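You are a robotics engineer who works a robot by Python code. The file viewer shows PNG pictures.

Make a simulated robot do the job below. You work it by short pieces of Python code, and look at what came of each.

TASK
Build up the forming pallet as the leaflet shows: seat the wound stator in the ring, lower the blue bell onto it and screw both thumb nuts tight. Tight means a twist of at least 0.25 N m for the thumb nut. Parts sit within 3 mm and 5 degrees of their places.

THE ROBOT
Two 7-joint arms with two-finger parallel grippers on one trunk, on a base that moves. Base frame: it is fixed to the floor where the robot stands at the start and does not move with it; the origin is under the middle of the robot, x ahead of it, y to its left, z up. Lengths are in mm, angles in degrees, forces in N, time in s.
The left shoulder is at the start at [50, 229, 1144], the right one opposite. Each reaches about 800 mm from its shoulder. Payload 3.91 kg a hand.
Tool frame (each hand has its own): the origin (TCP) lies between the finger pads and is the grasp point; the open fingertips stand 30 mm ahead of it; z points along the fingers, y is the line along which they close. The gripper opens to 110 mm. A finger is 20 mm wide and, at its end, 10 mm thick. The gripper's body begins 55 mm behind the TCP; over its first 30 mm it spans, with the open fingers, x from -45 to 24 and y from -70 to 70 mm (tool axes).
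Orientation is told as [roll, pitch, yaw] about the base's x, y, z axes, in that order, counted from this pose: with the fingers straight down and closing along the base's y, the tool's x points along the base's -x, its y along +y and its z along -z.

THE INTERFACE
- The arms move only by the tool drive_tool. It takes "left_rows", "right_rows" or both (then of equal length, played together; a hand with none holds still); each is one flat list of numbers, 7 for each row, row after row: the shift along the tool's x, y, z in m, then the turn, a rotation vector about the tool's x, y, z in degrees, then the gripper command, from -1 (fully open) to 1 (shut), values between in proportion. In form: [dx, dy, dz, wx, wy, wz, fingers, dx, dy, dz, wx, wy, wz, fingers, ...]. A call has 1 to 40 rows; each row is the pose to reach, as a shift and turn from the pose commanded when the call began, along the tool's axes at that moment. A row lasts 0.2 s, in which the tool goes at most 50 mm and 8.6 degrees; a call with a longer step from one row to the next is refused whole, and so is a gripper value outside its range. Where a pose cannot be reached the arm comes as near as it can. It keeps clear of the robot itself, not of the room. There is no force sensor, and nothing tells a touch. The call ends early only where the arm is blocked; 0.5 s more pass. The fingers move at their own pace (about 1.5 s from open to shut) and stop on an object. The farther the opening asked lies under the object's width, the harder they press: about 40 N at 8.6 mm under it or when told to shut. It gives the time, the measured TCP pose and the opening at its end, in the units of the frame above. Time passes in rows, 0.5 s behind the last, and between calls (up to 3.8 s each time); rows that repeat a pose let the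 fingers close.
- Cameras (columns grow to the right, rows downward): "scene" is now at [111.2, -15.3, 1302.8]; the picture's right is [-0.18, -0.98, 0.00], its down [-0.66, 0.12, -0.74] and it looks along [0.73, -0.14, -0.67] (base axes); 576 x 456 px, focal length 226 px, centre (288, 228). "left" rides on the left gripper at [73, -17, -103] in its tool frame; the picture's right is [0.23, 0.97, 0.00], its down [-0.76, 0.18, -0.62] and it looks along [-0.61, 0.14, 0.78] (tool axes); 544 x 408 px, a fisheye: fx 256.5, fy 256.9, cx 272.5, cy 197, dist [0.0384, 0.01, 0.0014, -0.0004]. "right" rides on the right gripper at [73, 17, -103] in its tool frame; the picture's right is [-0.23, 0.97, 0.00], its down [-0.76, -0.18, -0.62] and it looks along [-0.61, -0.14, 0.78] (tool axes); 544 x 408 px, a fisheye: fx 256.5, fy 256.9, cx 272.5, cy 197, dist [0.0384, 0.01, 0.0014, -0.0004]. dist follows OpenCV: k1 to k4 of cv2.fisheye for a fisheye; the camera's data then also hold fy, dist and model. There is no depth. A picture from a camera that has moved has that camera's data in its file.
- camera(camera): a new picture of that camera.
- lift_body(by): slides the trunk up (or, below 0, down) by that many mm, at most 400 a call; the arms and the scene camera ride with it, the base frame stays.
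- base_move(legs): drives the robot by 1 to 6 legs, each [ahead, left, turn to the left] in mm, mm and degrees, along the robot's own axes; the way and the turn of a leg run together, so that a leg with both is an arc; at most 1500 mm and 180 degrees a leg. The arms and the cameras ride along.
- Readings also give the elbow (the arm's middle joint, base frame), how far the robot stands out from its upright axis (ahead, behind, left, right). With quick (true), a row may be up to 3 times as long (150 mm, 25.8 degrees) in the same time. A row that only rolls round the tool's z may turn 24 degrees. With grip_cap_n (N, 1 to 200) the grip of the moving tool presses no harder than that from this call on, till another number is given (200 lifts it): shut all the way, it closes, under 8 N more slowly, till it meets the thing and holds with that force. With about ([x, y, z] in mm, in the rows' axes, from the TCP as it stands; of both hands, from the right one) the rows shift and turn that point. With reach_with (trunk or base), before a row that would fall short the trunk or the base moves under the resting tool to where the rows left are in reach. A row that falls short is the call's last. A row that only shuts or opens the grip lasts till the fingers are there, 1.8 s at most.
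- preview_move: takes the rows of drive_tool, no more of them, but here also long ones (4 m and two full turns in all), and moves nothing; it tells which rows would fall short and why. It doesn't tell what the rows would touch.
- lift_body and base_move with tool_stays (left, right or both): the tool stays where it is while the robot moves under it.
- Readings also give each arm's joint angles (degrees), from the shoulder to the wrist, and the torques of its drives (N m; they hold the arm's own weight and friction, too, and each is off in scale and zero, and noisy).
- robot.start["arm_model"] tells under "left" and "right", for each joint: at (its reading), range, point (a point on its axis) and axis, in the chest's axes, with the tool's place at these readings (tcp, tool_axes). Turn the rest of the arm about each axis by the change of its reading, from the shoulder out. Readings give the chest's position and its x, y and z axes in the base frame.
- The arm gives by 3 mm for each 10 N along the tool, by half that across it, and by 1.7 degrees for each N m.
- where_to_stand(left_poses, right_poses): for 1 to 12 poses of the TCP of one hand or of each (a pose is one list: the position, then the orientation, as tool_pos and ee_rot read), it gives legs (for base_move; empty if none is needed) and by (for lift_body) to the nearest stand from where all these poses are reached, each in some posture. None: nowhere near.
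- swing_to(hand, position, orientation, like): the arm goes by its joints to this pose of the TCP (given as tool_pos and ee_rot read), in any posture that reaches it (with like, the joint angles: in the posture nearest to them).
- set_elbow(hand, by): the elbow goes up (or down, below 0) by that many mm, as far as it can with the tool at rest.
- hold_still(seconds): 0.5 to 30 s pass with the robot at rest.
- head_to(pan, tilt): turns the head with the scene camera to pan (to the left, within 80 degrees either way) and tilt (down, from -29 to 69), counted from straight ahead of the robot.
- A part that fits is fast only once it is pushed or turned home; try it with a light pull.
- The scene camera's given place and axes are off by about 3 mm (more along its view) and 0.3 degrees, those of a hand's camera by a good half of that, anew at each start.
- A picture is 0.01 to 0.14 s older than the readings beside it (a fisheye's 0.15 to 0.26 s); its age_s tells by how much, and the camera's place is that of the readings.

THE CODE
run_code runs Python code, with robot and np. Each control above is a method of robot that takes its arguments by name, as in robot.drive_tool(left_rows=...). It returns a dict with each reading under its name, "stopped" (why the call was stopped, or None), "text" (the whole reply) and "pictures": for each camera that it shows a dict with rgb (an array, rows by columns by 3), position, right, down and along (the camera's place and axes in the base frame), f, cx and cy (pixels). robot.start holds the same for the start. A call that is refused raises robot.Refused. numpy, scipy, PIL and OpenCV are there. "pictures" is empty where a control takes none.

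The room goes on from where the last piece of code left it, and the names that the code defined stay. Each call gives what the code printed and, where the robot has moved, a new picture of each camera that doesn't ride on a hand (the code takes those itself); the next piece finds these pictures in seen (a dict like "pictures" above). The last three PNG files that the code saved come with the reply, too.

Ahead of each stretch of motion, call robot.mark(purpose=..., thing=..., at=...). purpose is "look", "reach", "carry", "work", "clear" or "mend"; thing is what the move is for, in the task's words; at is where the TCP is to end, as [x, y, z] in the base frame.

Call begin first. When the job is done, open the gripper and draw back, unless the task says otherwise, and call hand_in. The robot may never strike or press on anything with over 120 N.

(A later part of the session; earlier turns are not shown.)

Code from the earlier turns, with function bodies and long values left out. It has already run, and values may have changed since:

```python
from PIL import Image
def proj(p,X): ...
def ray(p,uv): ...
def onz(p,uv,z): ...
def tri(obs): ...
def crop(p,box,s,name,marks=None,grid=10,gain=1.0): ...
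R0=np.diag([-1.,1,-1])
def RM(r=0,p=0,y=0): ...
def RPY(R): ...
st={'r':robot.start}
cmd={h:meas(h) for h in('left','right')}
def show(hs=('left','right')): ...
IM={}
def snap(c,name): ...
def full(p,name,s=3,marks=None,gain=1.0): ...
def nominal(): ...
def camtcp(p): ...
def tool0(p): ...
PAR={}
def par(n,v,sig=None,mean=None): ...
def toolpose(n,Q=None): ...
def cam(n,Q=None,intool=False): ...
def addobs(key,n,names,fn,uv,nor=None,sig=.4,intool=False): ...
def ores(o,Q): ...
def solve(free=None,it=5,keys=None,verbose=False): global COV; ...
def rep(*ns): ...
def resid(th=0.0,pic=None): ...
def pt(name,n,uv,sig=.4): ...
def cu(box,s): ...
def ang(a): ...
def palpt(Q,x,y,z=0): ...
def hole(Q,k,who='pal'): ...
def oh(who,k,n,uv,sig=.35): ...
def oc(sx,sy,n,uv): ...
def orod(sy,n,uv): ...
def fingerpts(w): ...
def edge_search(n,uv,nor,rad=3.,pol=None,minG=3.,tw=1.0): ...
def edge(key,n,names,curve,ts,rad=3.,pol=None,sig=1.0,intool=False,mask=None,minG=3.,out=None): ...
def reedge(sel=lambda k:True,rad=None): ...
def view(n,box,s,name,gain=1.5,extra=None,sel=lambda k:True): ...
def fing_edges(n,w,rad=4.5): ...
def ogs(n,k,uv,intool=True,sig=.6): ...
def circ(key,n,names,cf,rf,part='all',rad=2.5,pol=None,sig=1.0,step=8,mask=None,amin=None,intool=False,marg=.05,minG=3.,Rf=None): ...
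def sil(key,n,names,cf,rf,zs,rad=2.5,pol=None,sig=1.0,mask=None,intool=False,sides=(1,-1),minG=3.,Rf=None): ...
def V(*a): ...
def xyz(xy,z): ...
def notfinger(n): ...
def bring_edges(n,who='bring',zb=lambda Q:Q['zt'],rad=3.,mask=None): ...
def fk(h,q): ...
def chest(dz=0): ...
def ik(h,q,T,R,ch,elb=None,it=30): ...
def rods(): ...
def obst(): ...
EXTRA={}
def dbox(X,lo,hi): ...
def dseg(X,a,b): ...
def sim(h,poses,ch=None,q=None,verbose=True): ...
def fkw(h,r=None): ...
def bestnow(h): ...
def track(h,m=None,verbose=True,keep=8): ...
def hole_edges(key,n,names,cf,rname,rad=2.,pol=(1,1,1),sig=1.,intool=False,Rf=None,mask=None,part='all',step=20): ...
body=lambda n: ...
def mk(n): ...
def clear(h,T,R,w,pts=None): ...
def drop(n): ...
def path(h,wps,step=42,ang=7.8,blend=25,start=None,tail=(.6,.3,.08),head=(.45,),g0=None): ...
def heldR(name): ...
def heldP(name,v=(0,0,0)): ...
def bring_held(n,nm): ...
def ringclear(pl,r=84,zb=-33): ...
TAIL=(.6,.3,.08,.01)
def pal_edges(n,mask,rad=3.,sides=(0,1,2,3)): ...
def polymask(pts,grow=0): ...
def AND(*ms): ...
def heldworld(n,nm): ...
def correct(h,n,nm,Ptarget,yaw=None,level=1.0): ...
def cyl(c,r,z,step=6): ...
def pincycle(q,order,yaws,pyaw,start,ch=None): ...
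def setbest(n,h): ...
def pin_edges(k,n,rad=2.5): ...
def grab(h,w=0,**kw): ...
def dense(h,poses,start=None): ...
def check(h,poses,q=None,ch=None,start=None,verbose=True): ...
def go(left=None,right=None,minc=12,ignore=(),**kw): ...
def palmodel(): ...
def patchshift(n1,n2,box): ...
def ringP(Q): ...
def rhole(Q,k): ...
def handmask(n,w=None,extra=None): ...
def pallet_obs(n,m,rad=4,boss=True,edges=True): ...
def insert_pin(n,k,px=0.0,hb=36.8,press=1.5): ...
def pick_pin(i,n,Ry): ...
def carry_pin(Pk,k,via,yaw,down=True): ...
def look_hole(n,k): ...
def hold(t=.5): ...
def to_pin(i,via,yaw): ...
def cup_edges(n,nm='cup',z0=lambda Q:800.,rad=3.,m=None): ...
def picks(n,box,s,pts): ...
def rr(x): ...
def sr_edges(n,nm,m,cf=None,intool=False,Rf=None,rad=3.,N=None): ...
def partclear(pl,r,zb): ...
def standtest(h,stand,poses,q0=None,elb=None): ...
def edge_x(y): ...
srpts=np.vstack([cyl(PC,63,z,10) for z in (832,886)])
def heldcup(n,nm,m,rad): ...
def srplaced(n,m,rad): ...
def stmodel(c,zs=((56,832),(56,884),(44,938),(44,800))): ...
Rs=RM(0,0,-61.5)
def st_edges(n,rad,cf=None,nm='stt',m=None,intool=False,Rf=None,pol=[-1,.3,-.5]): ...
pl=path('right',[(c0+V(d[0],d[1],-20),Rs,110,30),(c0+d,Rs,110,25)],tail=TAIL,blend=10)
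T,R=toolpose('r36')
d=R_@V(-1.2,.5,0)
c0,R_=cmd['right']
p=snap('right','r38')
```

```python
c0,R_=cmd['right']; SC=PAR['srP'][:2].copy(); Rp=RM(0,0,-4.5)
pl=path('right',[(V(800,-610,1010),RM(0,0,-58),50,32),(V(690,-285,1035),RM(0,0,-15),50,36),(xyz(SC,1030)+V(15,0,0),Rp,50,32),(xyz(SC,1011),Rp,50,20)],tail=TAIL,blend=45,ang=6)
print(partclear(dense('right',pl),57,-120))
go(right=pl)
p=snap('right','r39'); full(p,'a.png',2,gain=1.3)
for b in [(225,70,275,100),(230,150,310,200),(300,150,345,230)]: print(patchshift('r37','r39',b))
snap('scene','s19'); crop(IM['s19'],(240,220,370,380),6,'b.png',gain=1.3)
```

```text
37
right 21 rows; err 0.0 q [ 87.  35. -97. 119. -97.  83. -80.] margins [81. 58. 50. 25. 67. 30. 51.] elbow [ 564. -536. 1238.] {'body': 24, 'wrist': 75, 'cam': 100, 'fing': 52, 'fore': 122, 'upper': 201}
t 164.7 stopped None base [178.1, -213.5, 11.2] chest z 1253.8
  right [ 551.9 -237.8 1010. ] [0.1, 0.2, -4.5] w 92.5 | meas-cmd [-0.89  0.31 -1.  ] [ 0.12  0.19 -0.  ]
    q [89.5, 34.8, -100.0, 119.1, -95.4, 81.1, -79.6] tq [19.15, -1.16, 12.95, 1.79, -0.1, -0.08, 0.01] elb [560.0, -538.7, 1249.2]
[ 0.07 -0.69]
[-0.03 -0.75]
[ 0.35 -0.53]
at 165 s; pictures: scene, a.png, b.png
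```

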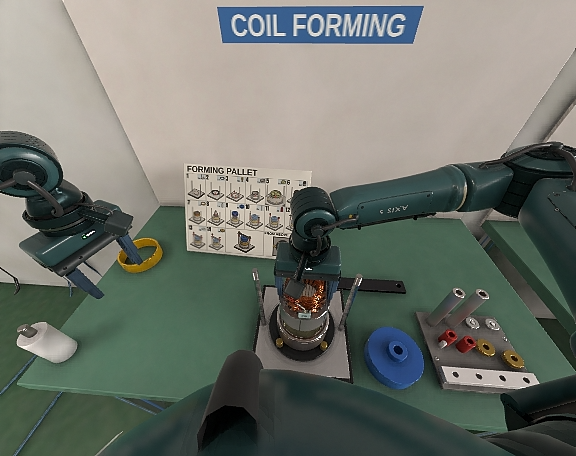

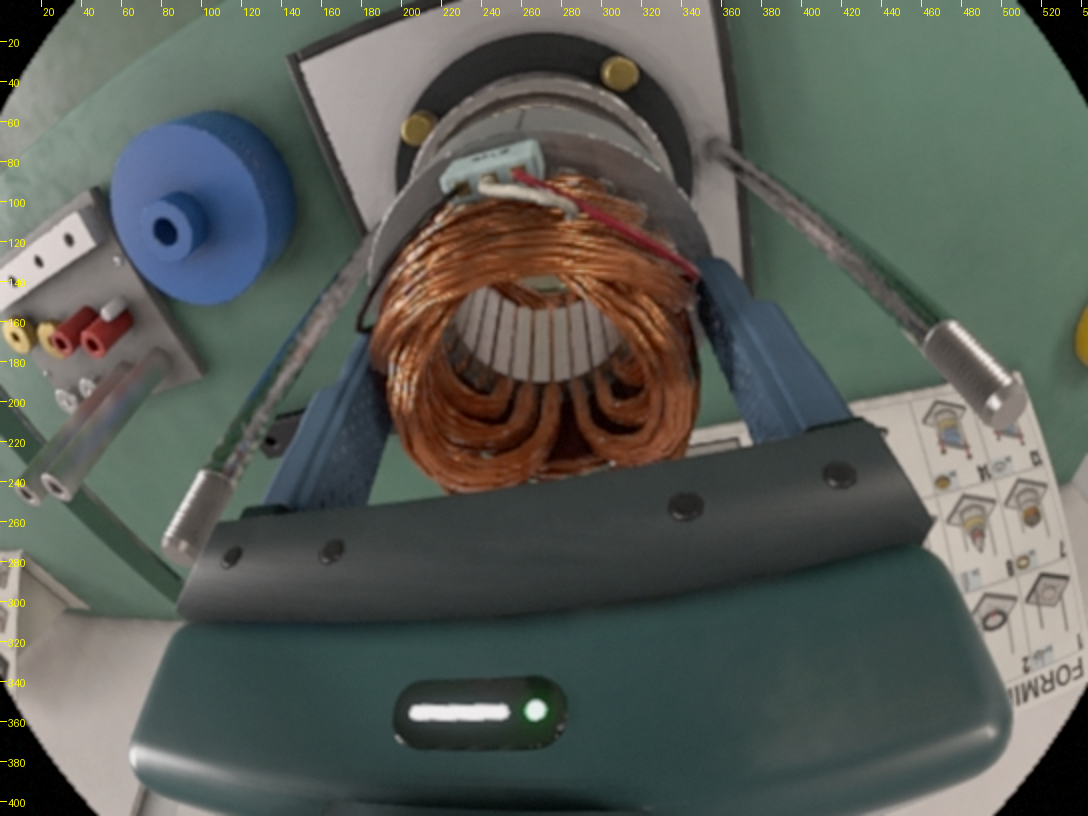

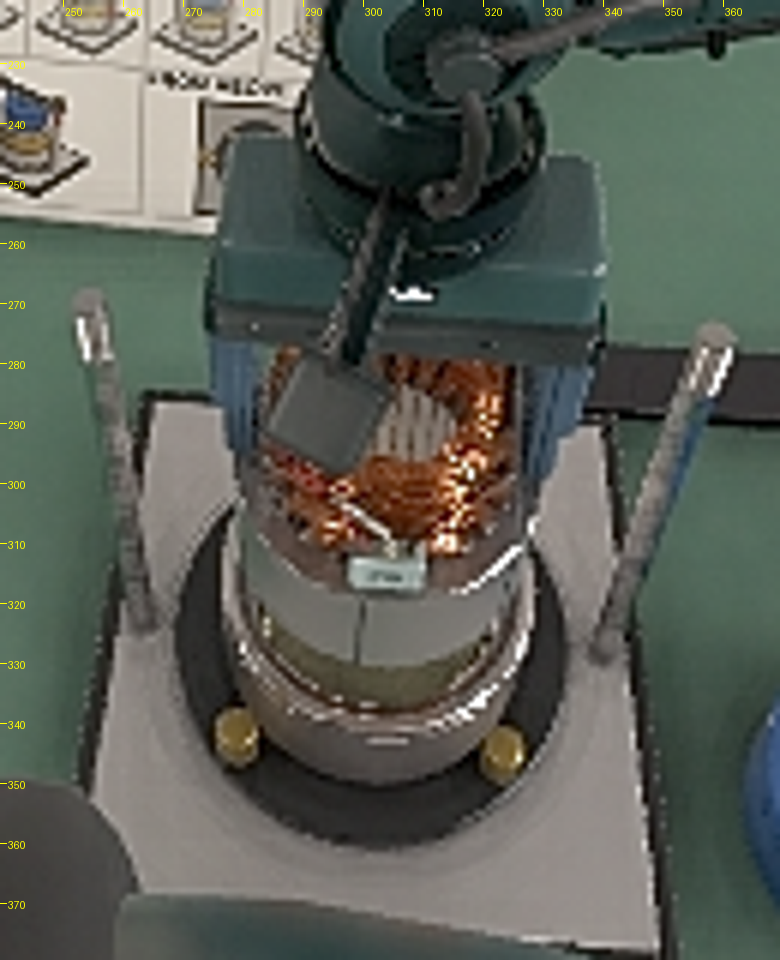

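```python
par('hst',[0,0,38.2,0,0,0],[2,2,1,.4,.4,.001])
def heldst(n,rad,pol=[-1,.3,-.5],nm='hst'):
    st_edges(n,rad,cf=lambda v:heldP(nm,v),nm=nm,intool=True,Rf=heldR(nm),pol=pol)
    circ((nm,'ob'),n,[nm,'std'],heldP(nm,lambda Q:(0,0,-Q['std'][1])),lambda Q:Q['std'][0],'toward',rad,pol=[-1,-1,-1],mask=handmask(n),step=5,minG=3,intool=True,Rf=heldR(nm),marg=.08,sig=1.5)
for rad in (3,2):
    heldst('r38',rad); solve(['hst','std'])
rep('hst','std'); resid(0,'r38')
n='r39'; stpts=np.vstack([cyl((0,0),57.5,z,10) for z in (38,90)]+[cyl((0,0),48,-18,10)])
m2=handmask(n,extra=stpts); mm=AND(m2,polymask(proj(cam(n),srpts),3))
for rad in (4,2.5):
    pallet_obs(n,mm,rad,boss=False); solve(['n_'+n])
rep('n_'+n); resid(0,n)
Pw,Rw=heldworld(n,'hst'); print(Pw,RPY(Rw@R0.T@R0), Rw[:,2], 'core bottom',Pw-Rw[:,2]*PAR['std'][1])
a=view('r38',(170,30,370,150),5,None); b=view(n,(170,10,370,150),5,None,extra=np.vstack([cyl(PAR['srP'],62.5,885.2,4),cyl(PAR['srP'],57,885.2,4),Pw-Rw[:,2]*PAR['std'][1]+56.2*ang(np.arange(130,230,4))]))
im=Image.new('RGB',(1000,1300)); im.paste(a,(0,0)); im.paste(b,(0,600)); im.save('a.png')
```

```text
hst [-0.95  0.08 38.25 -0.03 -0.   -0.  ] +- [0.23 0.31 0.89 0.4  0.4  0.  ]
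std [56.22 48.  ] +- [0.1 4. ]
(('hst', 'ot'), 'r38') rms 0.25 med 0.02 n 18
n_r39 [-0.43 -0.31  0.21 -0.05  0.07 -0.01] +- [0.25 0.26 0.32 0.07 0.07 0.07]
(('bringP', 'ot'), 'r39') rms 0.37 med 0.09 n 42
(('pal', 'e', 1), 'r39') rms 0.16 med 0.01 n 20
(('pal', 'e', 2), 'r39') rms 0.13 med 0.11 n 14
(('pal', 'e', 3), 'r39') rms 0.22 med 0.14 n 16
[ 553.33 -237.97  972.28] [179.93  -0.24 175.49] [ 0. -0.  1.] core bottom [ 553.13 -237.89  924.28]
at 165 s; pictures: a.png
```

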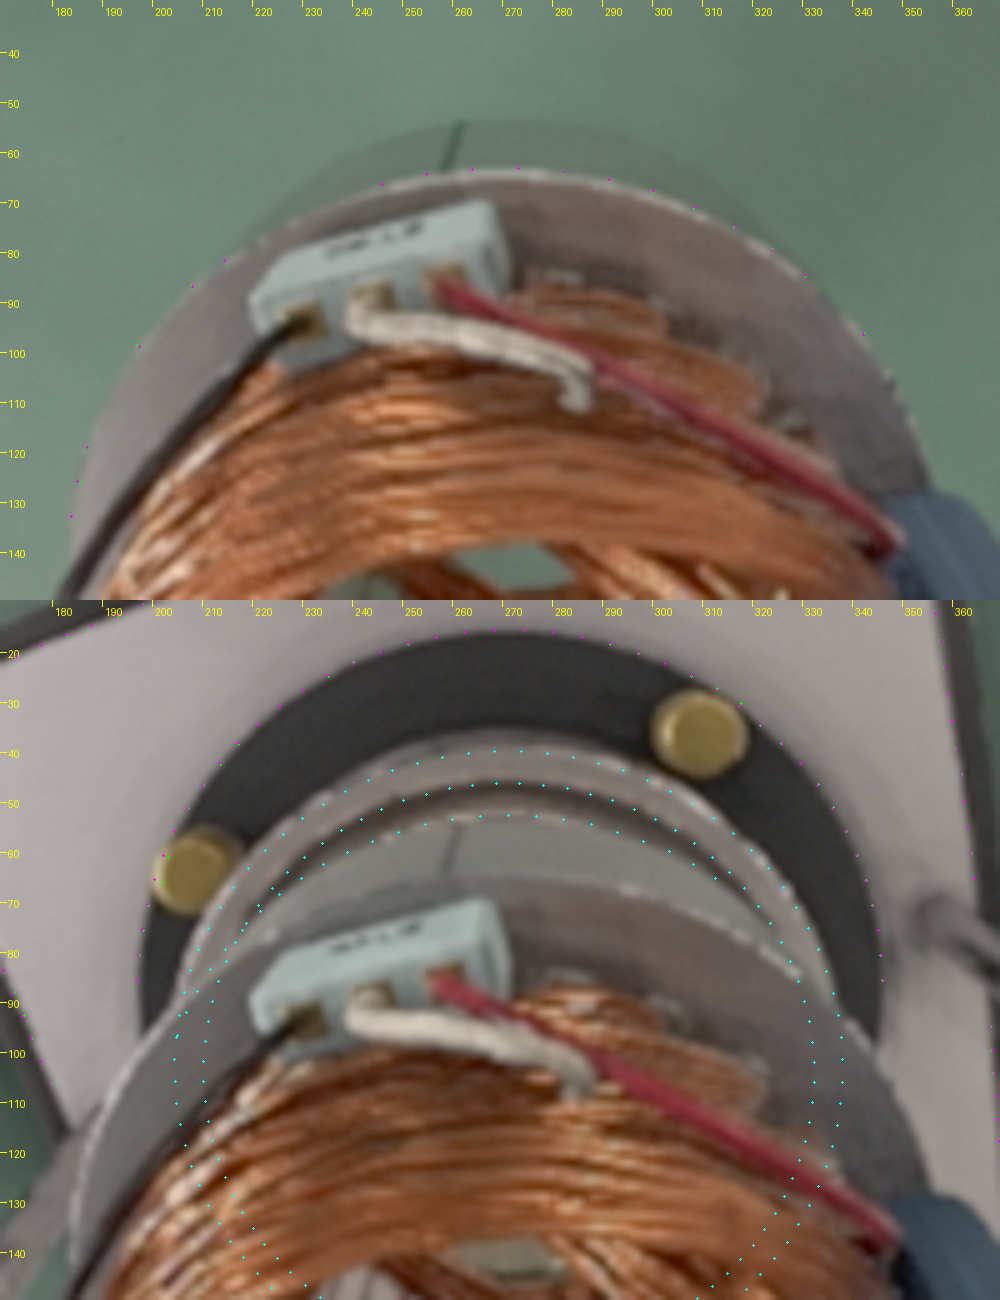

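```python
c0,R_=cmd['right']; c1=c0+V(-.3,-.2,0)
go(right=[(c1+V(0,0,-z),R_,50) for z in (4,11,19,27,32,34.5,35)])
p=snap('right','r40'); n='r40'
for b in [(225,70,275,100),(230,150,310,200)]: print(patchshift('r37',n,b))
m2=handmask(n,extra=stpts); mm=AND(m2,polymask(proj(cam(n),srpts),3))
for rad in (4,2.5):
    pallet_obs(n,mm,rad,boss=False); solve(['n_'+n])
Pw,Rw=heldworld(n,'hst'); print(Pw, Rw[:,2], 'core bottom',Pw-Rw[:,2]*PAR['std'][1])
view(n,(170,10,370,150),6,'a.png',extra=np.vstack([cyl(PAR['srP'],57,885.2,6)]))
snap('scene','s20'); crop(IM['s20'],(255,270,350,370),9,'b.png',gain=1.3)
```

```text
right 7 rows; err 0.0 q [  86.   34. -103.  118. -100.   78.  -79.] margins [81. 57. 44. 25. 64. 34. 93.] elbow [ 564. -532. 1231.] {'body': 23, 'wrist': 58, 'cam': 85, 'fing': 53, 'fore': 94, 'upper': 194}
t 166.5 stopped None base [178.0, -213.5, 11.2] chest z 1253.8
  right [ 553.1 -237.6  975.5] [0.2, 0.2, -4.6] w 92.5 | meas-cmd [ 0.61  0.71 -0.5 ] [ 0.22  0.18 -0.1 ]
    q [85.7, 34.2, -102.6, 117.5, -100.2, 78.3, -79.6] tq [19.66, -1.16, 12.43, 3.27, -0.17, 0.08, 0.03] elb [561.6, -530.0, 1230.5]
[ 0.26 -0.94]
[-0.07 -0.65]
[ 553.27 -238.41  937.77] [ 0. -0.  1.] core bottom [ 553.07 -238.34  889.77]
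at 166 s; pictures: scene, a.png, b.png
```

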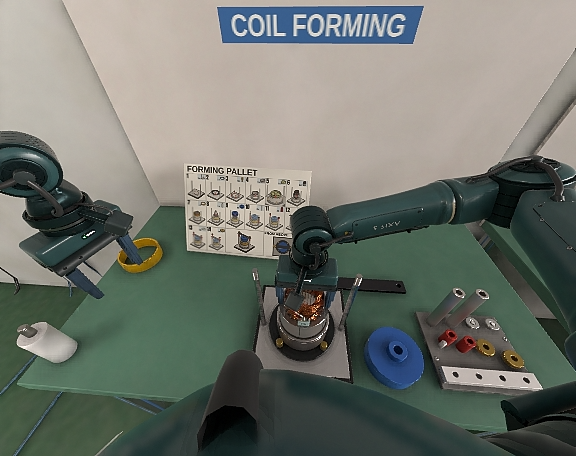

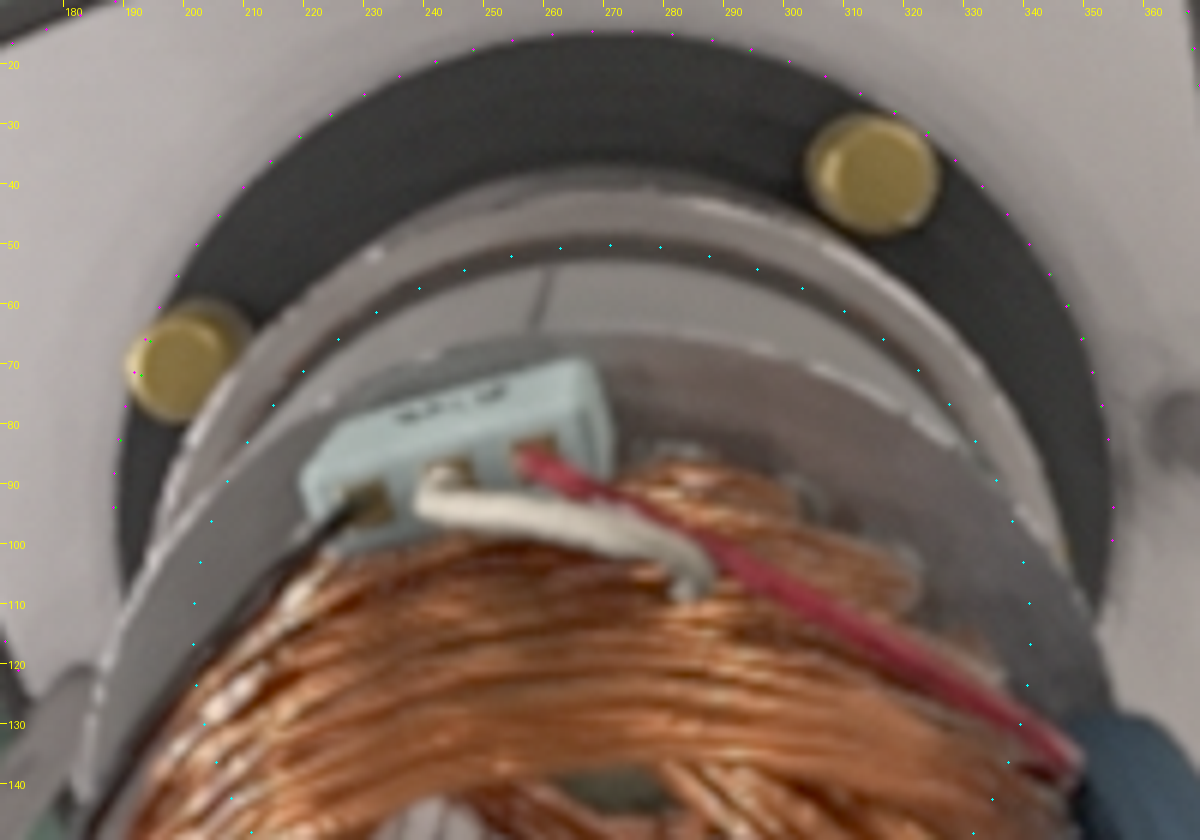

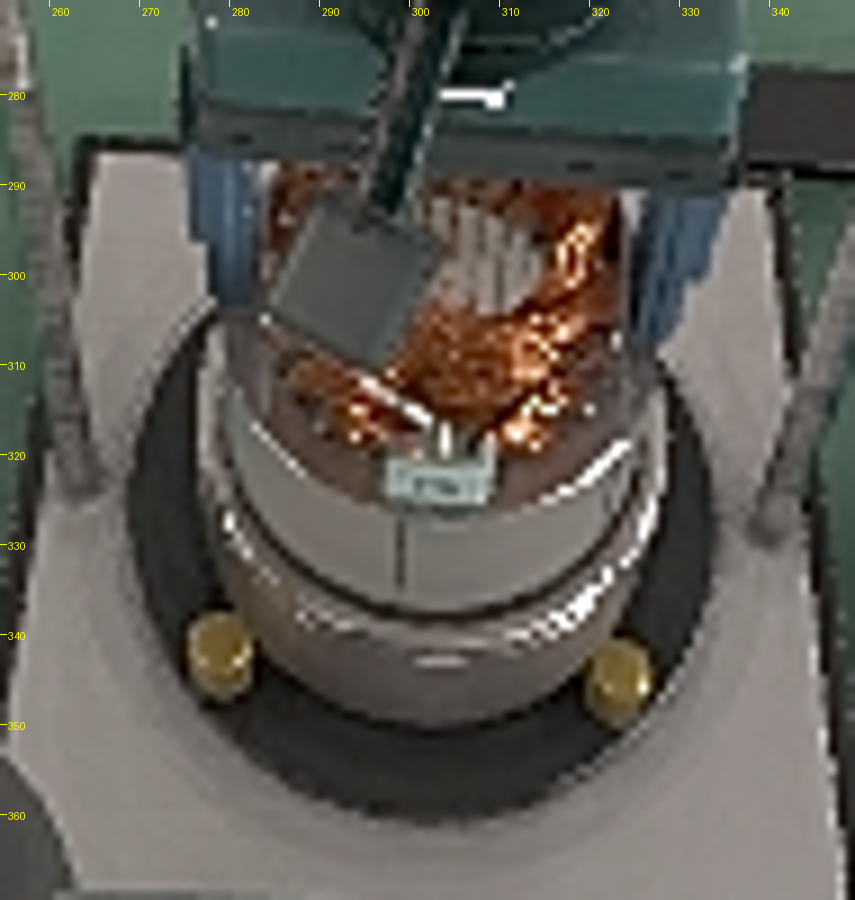

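```python
c0,R_=cmd['right']; c1=c0+V(-.3,.1,0)
go(right=[(c1+V(0,0,-z),R_,50) for z in (2.5,6,9.5,12.5,14.5,15)])
p=snap('right','r41'); n='r41'
for b in [(225,70,275,100),(230,150,310,200)]: print(patchshift('r40',n,b))
m2=handmask(n,extra=stpts); mm=AND(m2,polymask(proj(cam(n),srpts),3))
for rad in (4,2.5):
    pallet_obs(n,mm,rad,boss=False); solve(['n_'+n])
Pw,Rw=heldworld(n,'hst'); print(Pw, Rw[:,2], 'core bottom',Pw-Rw[:,2]*PAR['std'][1])
view(n,(170,10,370,150),6,'a.png')
```

```text
right 6 rows; err 0.0 q [  84.   34. -104.  117. -102.   77.  -79.] margins [84. 57. 43. 26. 62. 37. 93.] elbow [ 564. -530. 1222.] {'body': 23, 'wrist': 52, 'cam': 79, 'fing': 53, 'fore': 81, 'upper': 189}
t 167.8 stopped None base [178.1, -213.5, 11.2] chest z 1255.1
  right [ 553.2 -236.9  965.5] [0.0, 0.2, -4.5] w 92.5 | meas-cmd [1.01 1.31 4.5 ] [ 0.02  0.2  -0.  ]
    q [84.5, 33.8, -103.3, 116.6, -101.5, 77.5, -79.8] tq [15.96, -2.02, 8.68, 2.86, -0.06, 0.19, 0.08] elb [563.4, -528.6, 1225.6]
[ 0.02 -0.04]
[-0.   -0.05]
[ 553.07 -238.04  927.79] [0. 0. 1.] core bottom [ 552.87 -238.07  879.79]
at 168 s; pictures: scene, a.png
```

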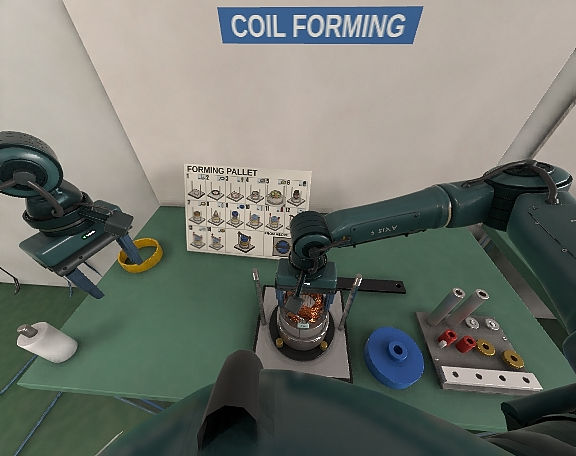

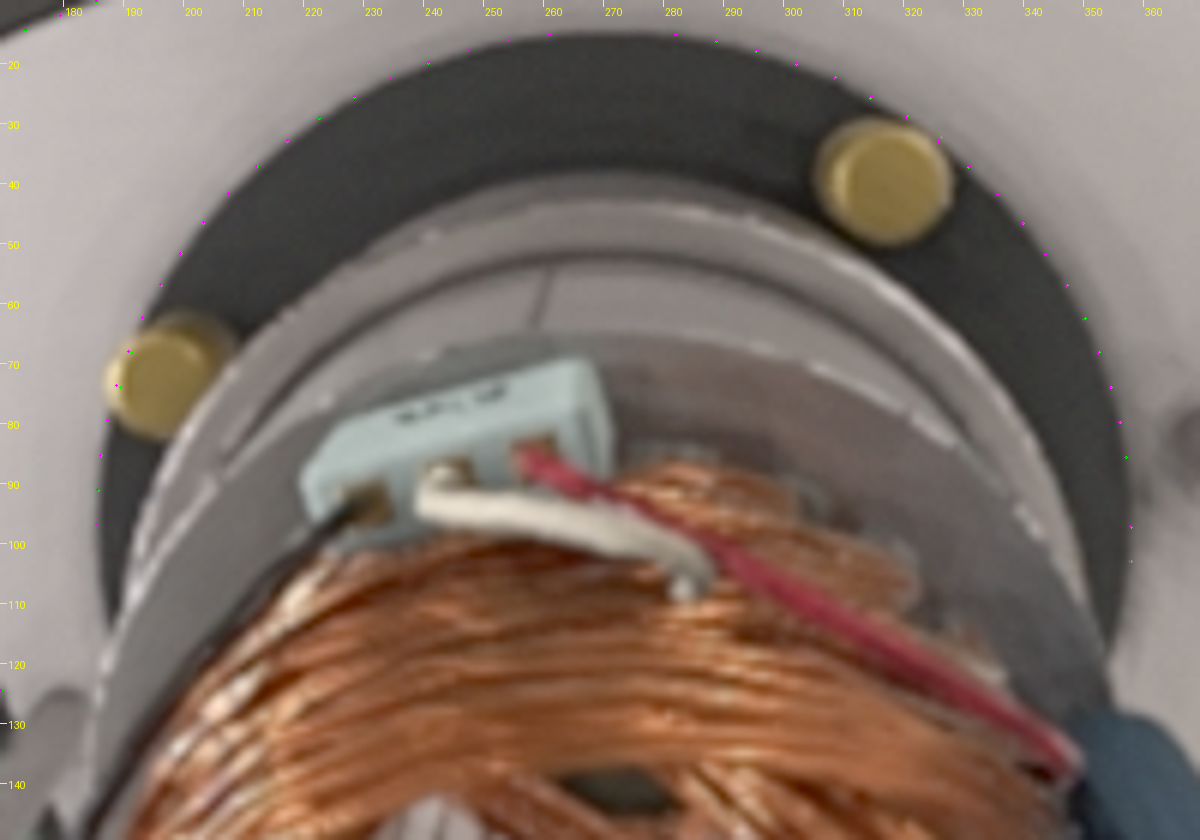

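```python
def oncyl(n,uv,c,r):
    C=cam(n); o=C['position']; d=ray(C,np.array(uv,float)); d=np.array(d).ravel()
    a=d[:2]@d[:2]; b=2*d[:2]@(o[:2]-c[:2]); cc=(o[:2]-c[:2])@(o[:2]-c[:2])-r*r; t=(-b-np.sqrt(b*b-4*a*cc))/2/a; return o+t*d
zs=[828,832,836,840]
def rings(c,ztop,hs,r=56.2,a=(0,360,3)): return np.vstack([xyz(c,ztop-h)+r*ang(np.arange(*a)) for h in hs])
a=view('r29',(365,130,415,185),12,None,extra=rings(PAR['stt'],PAR['stt'][2],(0,42,50),a=(60,180,5)),sel=lambda k:False,gain=1.3)
b=view('r28',(392,55,442,110),12,None,extra=rings(PAR['stt'],PAR['stt'][2],(0,42,50),a=(60,180,5)),sel=lambda k:False,gain=1.3)
P39=heldworld('r39','hst')[0]
c=view('s19',(278,295,328,350),12,None,extra=rings(P39,P39[2]-.5,(0,42,50),a=(100,260,6)),gain=1.3)
im=Image.new('RGB',(1800,660)); im.paste(a,(0,0)); im.paste(b,(600,0)); im.paste(c,(1200,0)); im.save('a.png')
snap('scene','s21'); view('s21',(270,295,335,360),14,'b.png',extra=np.vstack([rings(SC,927.2,(0,),a=(100,260,8)),rings(SC,885.2,(0,),r=62.5,a=(100,260,8))]),gain=1.2)
```

```text
at 168 s; pictures: a.png, b.png
```

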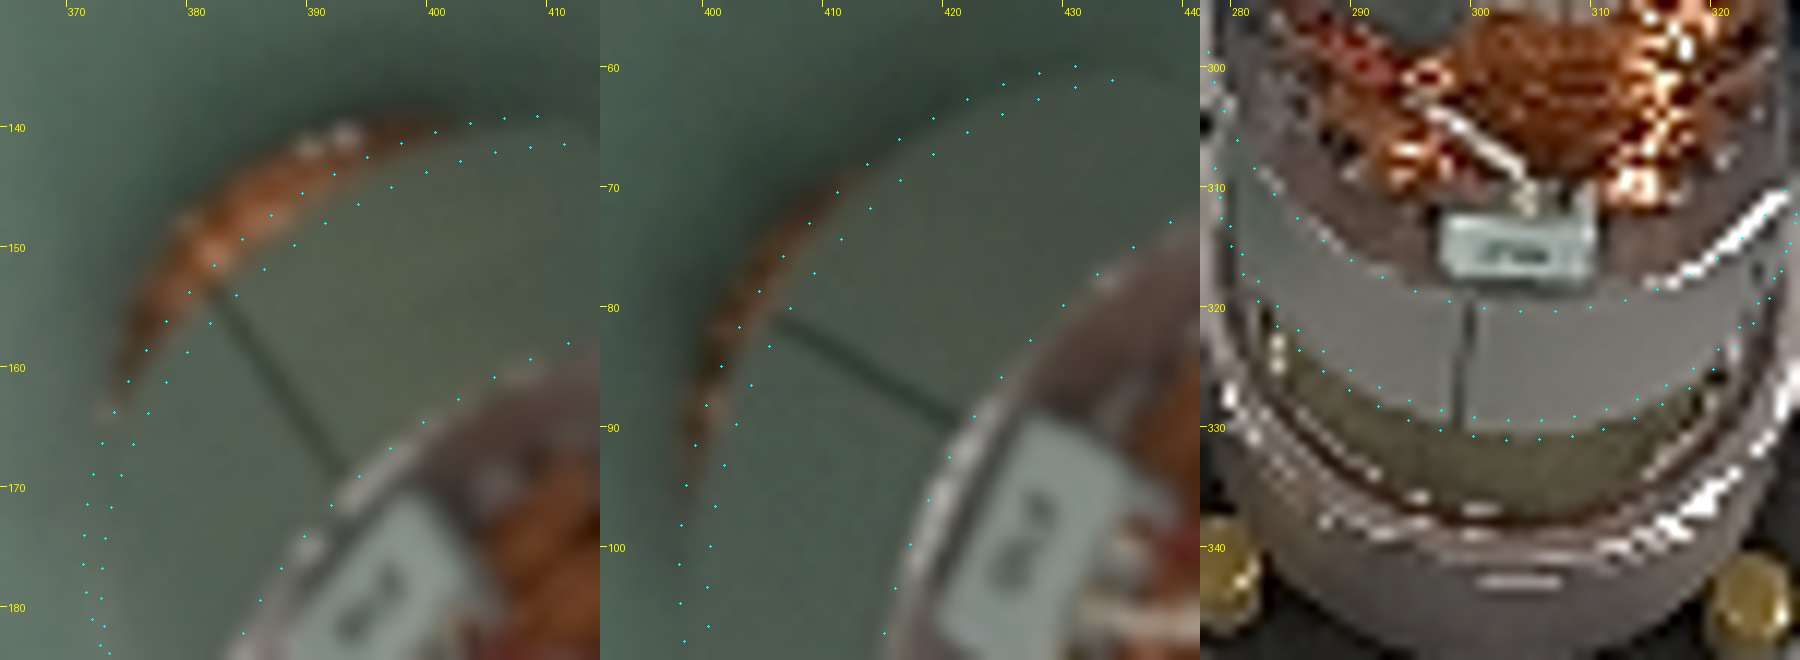

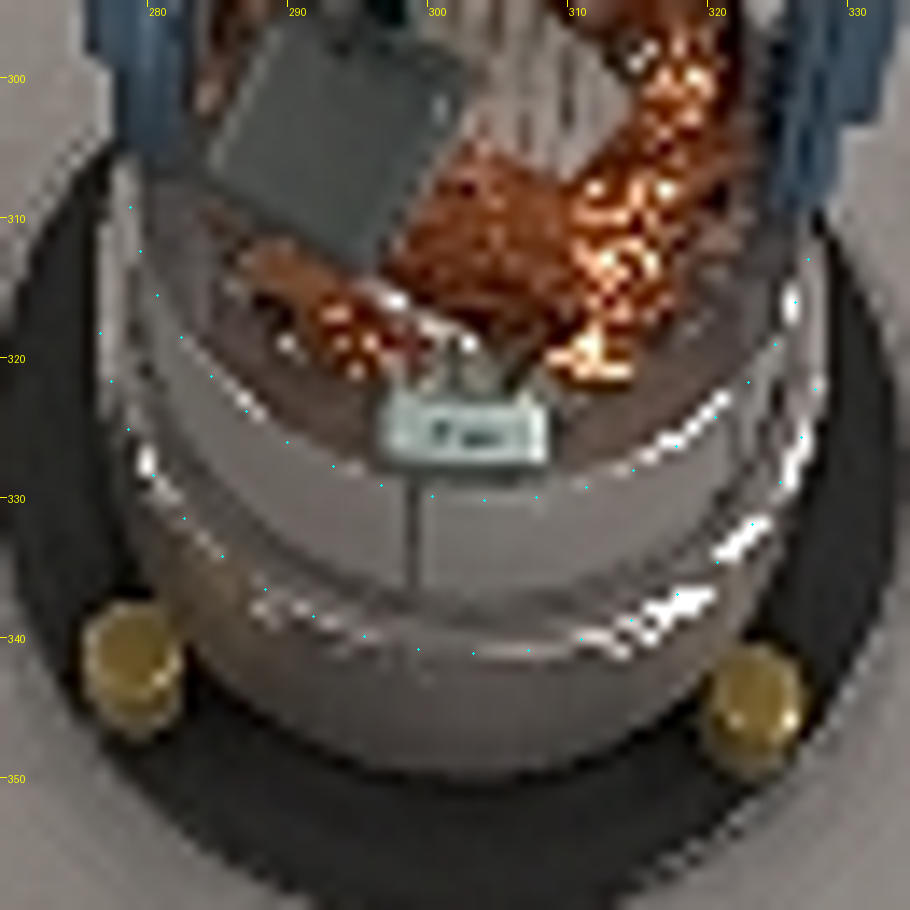

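```python
print([(k,np.round(IM[k]['base']) if 'base' in IM[k] else None) for k in IM])
ims=[full(IM[k],None,1,gain=1.8) for k in ('s0','l0','r0','s1','l1','r1')]
im=Image.new('RGB',(1728,912))
for i,a in enumerate(ims): im.paste(a,((i%3)*576,(i//3)*456))
im.save('a.png')
```

```text
[('s0', None), ('l0', None), ('r0', None), ('s1', array([ 176., -169.,   -0.])), ('l1', array([ 176., -169.,   -0.])), ('r1', array([ 176., -169.,   -0.])), ('lf1', array([ 177., -169.,   -0.])), ('lf2', array([ 177., -169.,   -0.])), ('s2', array([ 177., -169.,   -0.])), ('r2', array([ 177., -169.,   -0.])), ('lf3', array([ 177., -169.,   -0.])), ('l3', array([ 177., -169.,   -0.])), ('s3', array([ 177., -169.,   -0.])), ('l4', array([ 177., -169.,   -0.])), ('l5', array([ 177., -169.,   -0.])), ('s4', array([ 177., -169.,   -0.])), ('l6', array([ 177., -169.,   -0.])), ('l7', array([ 177., -169.,   -0.])), ('l8', array([ 177., -169.,   -0.])), ('s5', array([ 177., -169.,   -0.])), ('l9', array([ 177., -169.,   -0.])), ('l10', array([ 177., -169.,   -0.])), ('s6', array([ 177., -169.,   -0.])), ('r3', array([ 177., -169.,   -0.])), ('l11', array([ 177., -169.,   -0.])), ('l12', array([ 177., -169.,   -0.])), ('l13', array([ 177., -169.,   -0.])), ('s7', array([ 177., -169.,   -0.])), ('l14', array([ 177., -169.,   -0.])), ('r4', array([ 177., -169.,   -0.])), ('s8', array([ 177., -169.,   -0.])), ('l15', array([ 177., -169.,   -0.])), ('l16', array([ 177., -169.,   -0.])), ('l17', array([ 177., -169.,   -0.])), ('r5', array([ 177., -169.,   -0.])), ('l18', array([ 177., -169.,   -0.])), ('r6', array([ 177., -169.,   -0.])), ('s9', array([ 177., -169.,   -0.])), ('r7', array([ 177., -169.,   -0.])), ('r8', array([ 177., -169.,   -0.])), ('r9', array([ 177., -169.,   -0.])), ('r10', array([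 177., -169.,   -0.])), ('r11', array([ 177., -169.,   -0.])), ('s10', array([ 177., -169.,   -0.])), ('r12', array([ 177., -169.,   -0.])), ('r13', array([ 177., -169.,   -0.])), ('s11', array([ 177., -169.,   -0.])), ('r14', array([ 177., -169.,   -0.])), ('r15', array([ 177., -169.,   -0.])), ('r16', array([ 177., -169.,   -0.])), ('s12', array([ 177., -169.,   -0.])), ('r17', array([ 177., -169.,   -0.])), ('r18', array([ 177., -169.,   -0.])), ('r19', array([ 177., -169.,   -0.])), ('r20', array([ 177., -169.,   -0.])), ('r21', array([ 177., -169.,   -0.])), ('r22', array([ 177., -169.,   -0.])), ('r23', array([ 177., -169.,   -0.])), ('r24', array([ 177., -169.,   -0.])), ('r25', array([ 177., -169.,   -0.])), ('r26', array([ 177., -169.,   -0.])), ('l19', array([ 177., -169.,   -0.])), ('l20', array([ 177., -169.,   -0.])), ('s13', array([ 177., -169.,   -0.])), ('r27', array([ 177., -169.,   -0.])), ('l21', array([ 177., -169.,   -0.])), ('l22', array([ 177., -169.,   -0.])), ('l23', array([ 177., -169.,   -0.])), ('l24', array([ 177., -169.,   -0.])), ('s14', array([ 177., -169.,   -0.])), ('r28', array([ 177., -169.,   -0.])), ('l25', array([ 177., -169.,   -0.])), ('s15', array([ 177., -169.,   -0.])), ('r29', array([ 178., -214.,   11.])), ('l26', array([ 178., -214.,   11.])), ('s16', array([ 178., -214.,   11.])), ('r30', array([ 178., -214.,   11.])), ('r31', array([ 178., -214.,   11.])), ('r32', array([ 178., -214.,   11.])), ('r33', array([ 178., -214.,   11.])), ('r34', array([ 178., -214.,   11.])), ('r35', array([ 178., -214.,   11.])), ('s17', array([ 178., -214.,   11.])), ('r36', array([ 178., -214.,   11.])), ('r37', array([ 178., -214.,   11.])), ('r38', array([ 178., -214.,   11.])), ('s18', array([ 178., -214.,   11.])), ('r39', array([ 178.,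 -214.,   11.])), ('s19', array([ 178., -214.,   11.])), ('r40', array([ 178., -214.,   11.])), ('s20', array([ 178., -214.,   11.])), ('r41', array([ 178., -214.,   11.])), ('s21', array([ 178., -214.,   11.]))]
at 168 s; pictures: a.png
```

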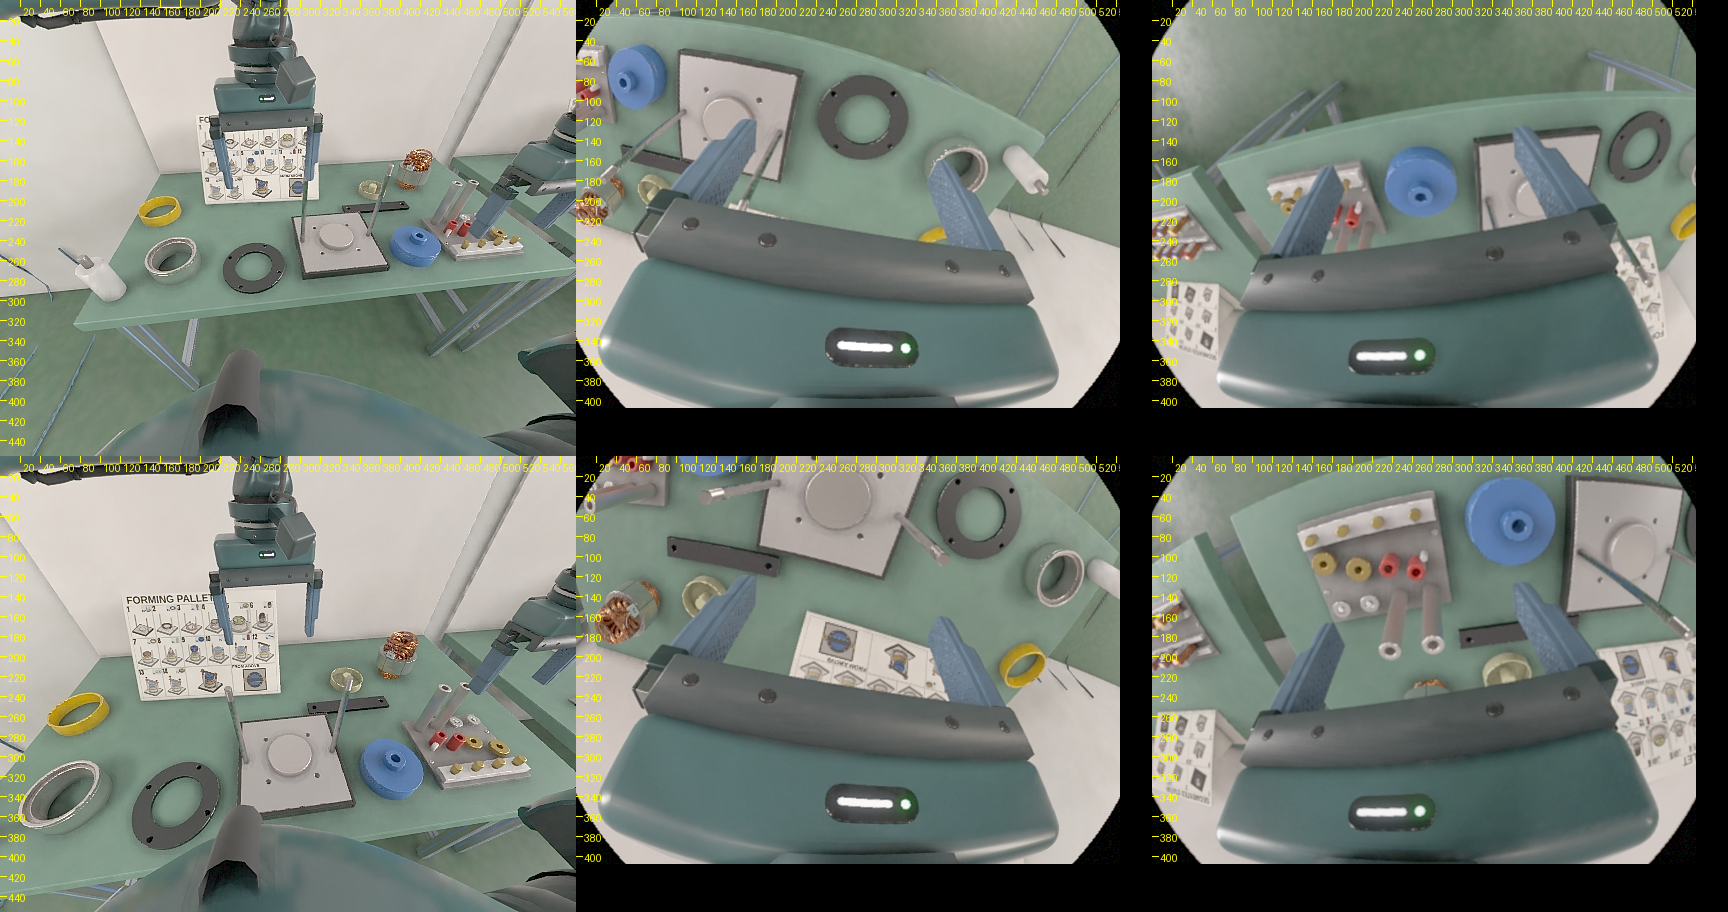

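```python
for n,uvs in (('s0',[(197,388),(432,355),(188,365),(190,320),(395,290)]),('r0',[(192,84),(437,55),(460,95)])):
    for uv in uvs: print(n,uv,np.round(onz(cam(n),np.array(uv,float),0)),np.round(onz(cam(n),np.array(uv,float),300)))
a=crop(IM['s0'],(100,270,576,420),4,'a.png',gain=1.8)
a=crop(IM['s17'],(110,228,175,283),9,None); b=crop(IM['l25'],(180,180,260,235),8,None); c=crop(IM['l1'],(415,185,480,240),9,None)
im=Image.new('RGB',(1850,1100)); im.paste(a,(0,0)); im.paste(b,(600,0)); im.paste(c,(1250,0))
im.paste(crop(IM['s17'],(8,312,88,372),9,None),(0,520)); im.paste(crop(IM['l26'],(285,175,345,245),8,None),(740,520)); im.paste(crop(IM['l19'],(0,0,544,408),1,None),(1250,520)); im.save('b.png')
```

```text
s0 (197, 388) [464. 363.   0.] [383. 276. 300.]
s0 (432, 355) [ 388. -839.    0.] [ 325. -649.  300.]
s0 (188, 365) [574. 419.   0.] [467. 319. 300.]
s0 (190, 320) [817. 440.   0.] [655. 335. 300.]
s0 (395, 290) [ 781. -853.    0.] [ 627. -659.  300.]
r0 (192, 84) [ 409. -819.    0.] [ 364. -709.  300.]
r0 (437, 55) [487. 366.   0.] [422. 178. 300.]
r0 (460, 95) [709. 524.   0.] [589. 296. 300.]
at 168 s; pictures: a.png, b.png
```

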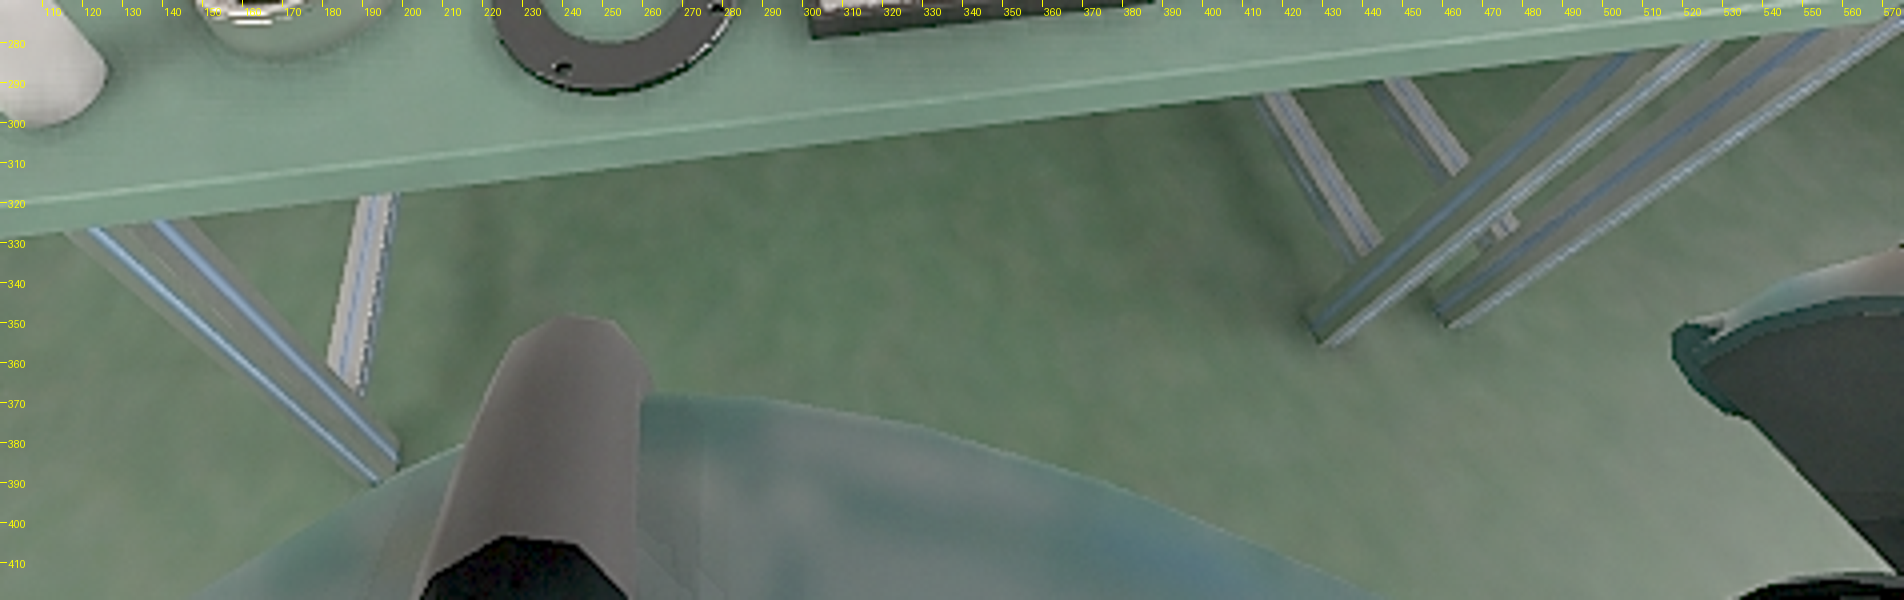

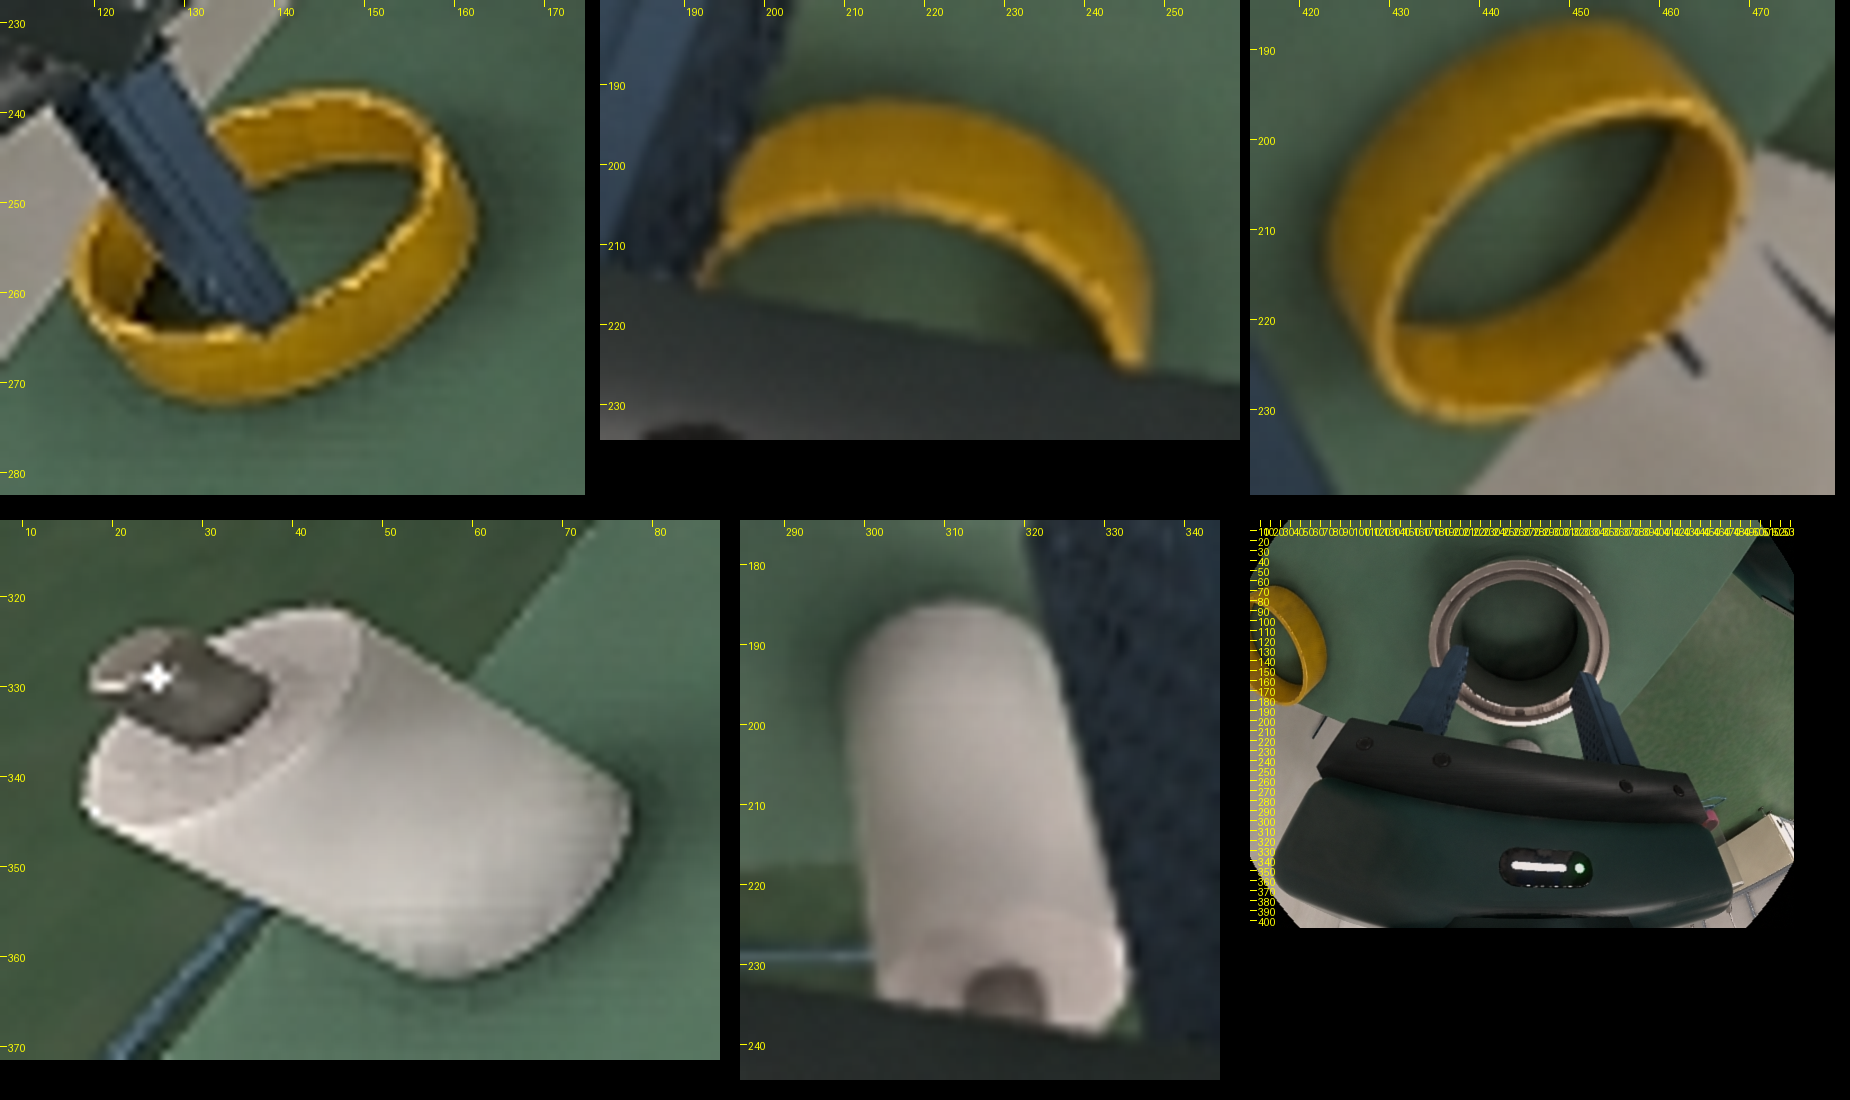

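```python
par('yr',[815,308],[30,30]); par('yrd',[61,57,36],[5,5,10])
for n,uv in (('s17',(139,255)),('l1',(446,209))): print(onz(cam(n),np.array(uv,float),818))
def yr_edges(n,rad,nm='yr',cf=None,m=None,intool=False,Rf=None,pol=[-1,-.2,.8]):
    cf=cf or (lambda v:(lambda Q:xyz(Q[nm],800)+V(*v(Q)))); N=[nm,'yrd']; kw=dict(mask=m,intool=intool,Rf=Rf,step=6,minG=8); ip=[-x for x in pol]
    top=cf(lambda Q:(0,0,Q['yrd'][2])); bot=cf(lambda Q:(0,0,0))
    circ((nm,'ot'),n,N,top,lambda Q:Q['yrd'][0],'faraway',rad,pol=pol,**kw)
    circ((nm,'ob'),n,N,bot,lambda Q:Q['yrd'][0],'toward',rad,pol=pol,marg=.1,**kw)
    circ((nm,'it'),n,N,top,lambda Q:Q['yrd'][1],'toward',rad,pol=ip,marg=.1,**kw)
    circ((nm,'ib'),n,N,bot,lambda Q:Q['yrd'][1],'faraway',rad,pol=ip,marg=.1,**kw)
PAR['yr']=(onz(cam('s17'),np.array((139.5,255.)),818)[:2]+onz(cam('l1'),np.array((446,209.)),818)[:2])/2
fm=polymask(np.array([(115,238),(128,232),(143,262),(135,266)]),2)
for rad in (4,3,2):
    yr_edges('s17',rad,m=fm); yr_edges('s1',rad); yr_edges('s0',rad)
    for n in ('l1','l25','l19'): yr_edges(n,rad,m=handmask(n))
    solve(['yr','yrd','n_l25','n_s17'])
rep('yr','yrd')
par('md',[498,358],[30,30]); par('mdd',[29,110,9,135],[5,20,3,20])
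pt_=tri([(cam('s17'),np.array((23.5,327.))),(cam('s0'),np.array((86.5,257.)))]); print(pt_)
print(onz(cam('s17'),np.array((61,347.5)),800), onz(cam('l26'),np.array((310.5,194)),800))
a=view('s17',(110,228,175,283),9,None); b=view('l25',(180,180,260,235),8,None); c=view('l1',(415,185,480,240),9,None,sel=lambda k:k[0][0]=='yr')
im=Image.new('RGB',(1850,1100)); im.paste(a,(0,0)); im.paste(b,(600,0)); im.paste(c,(1250,0)); im.paste(view('l19',(0,50,100,195),4,None),(0,510)); im.paste(crop(IM['s0'],(65,245,135,305),9,None),(500,510)); im.paste(crop(IM['l0'],(420,135,485,205),8,None),(1200,510)); im.save('a.png')
```

```text
[791.46 310.27 818.  ]
[793.79 302.52 818.  ]
yr [795.21 306.44] +- [0.4  0.35]
yrd [62.57 57.69 35.51] +- [0.38 0.35 0.69]
(array([488.97, 343.53, 939.72]), [array([1.6, 0.8]), array([-1.6, -0.8])])
[499.4  371.82 800.  ] [491.18 352.17 800.  ]
at 168 s; pictures: a.png
```

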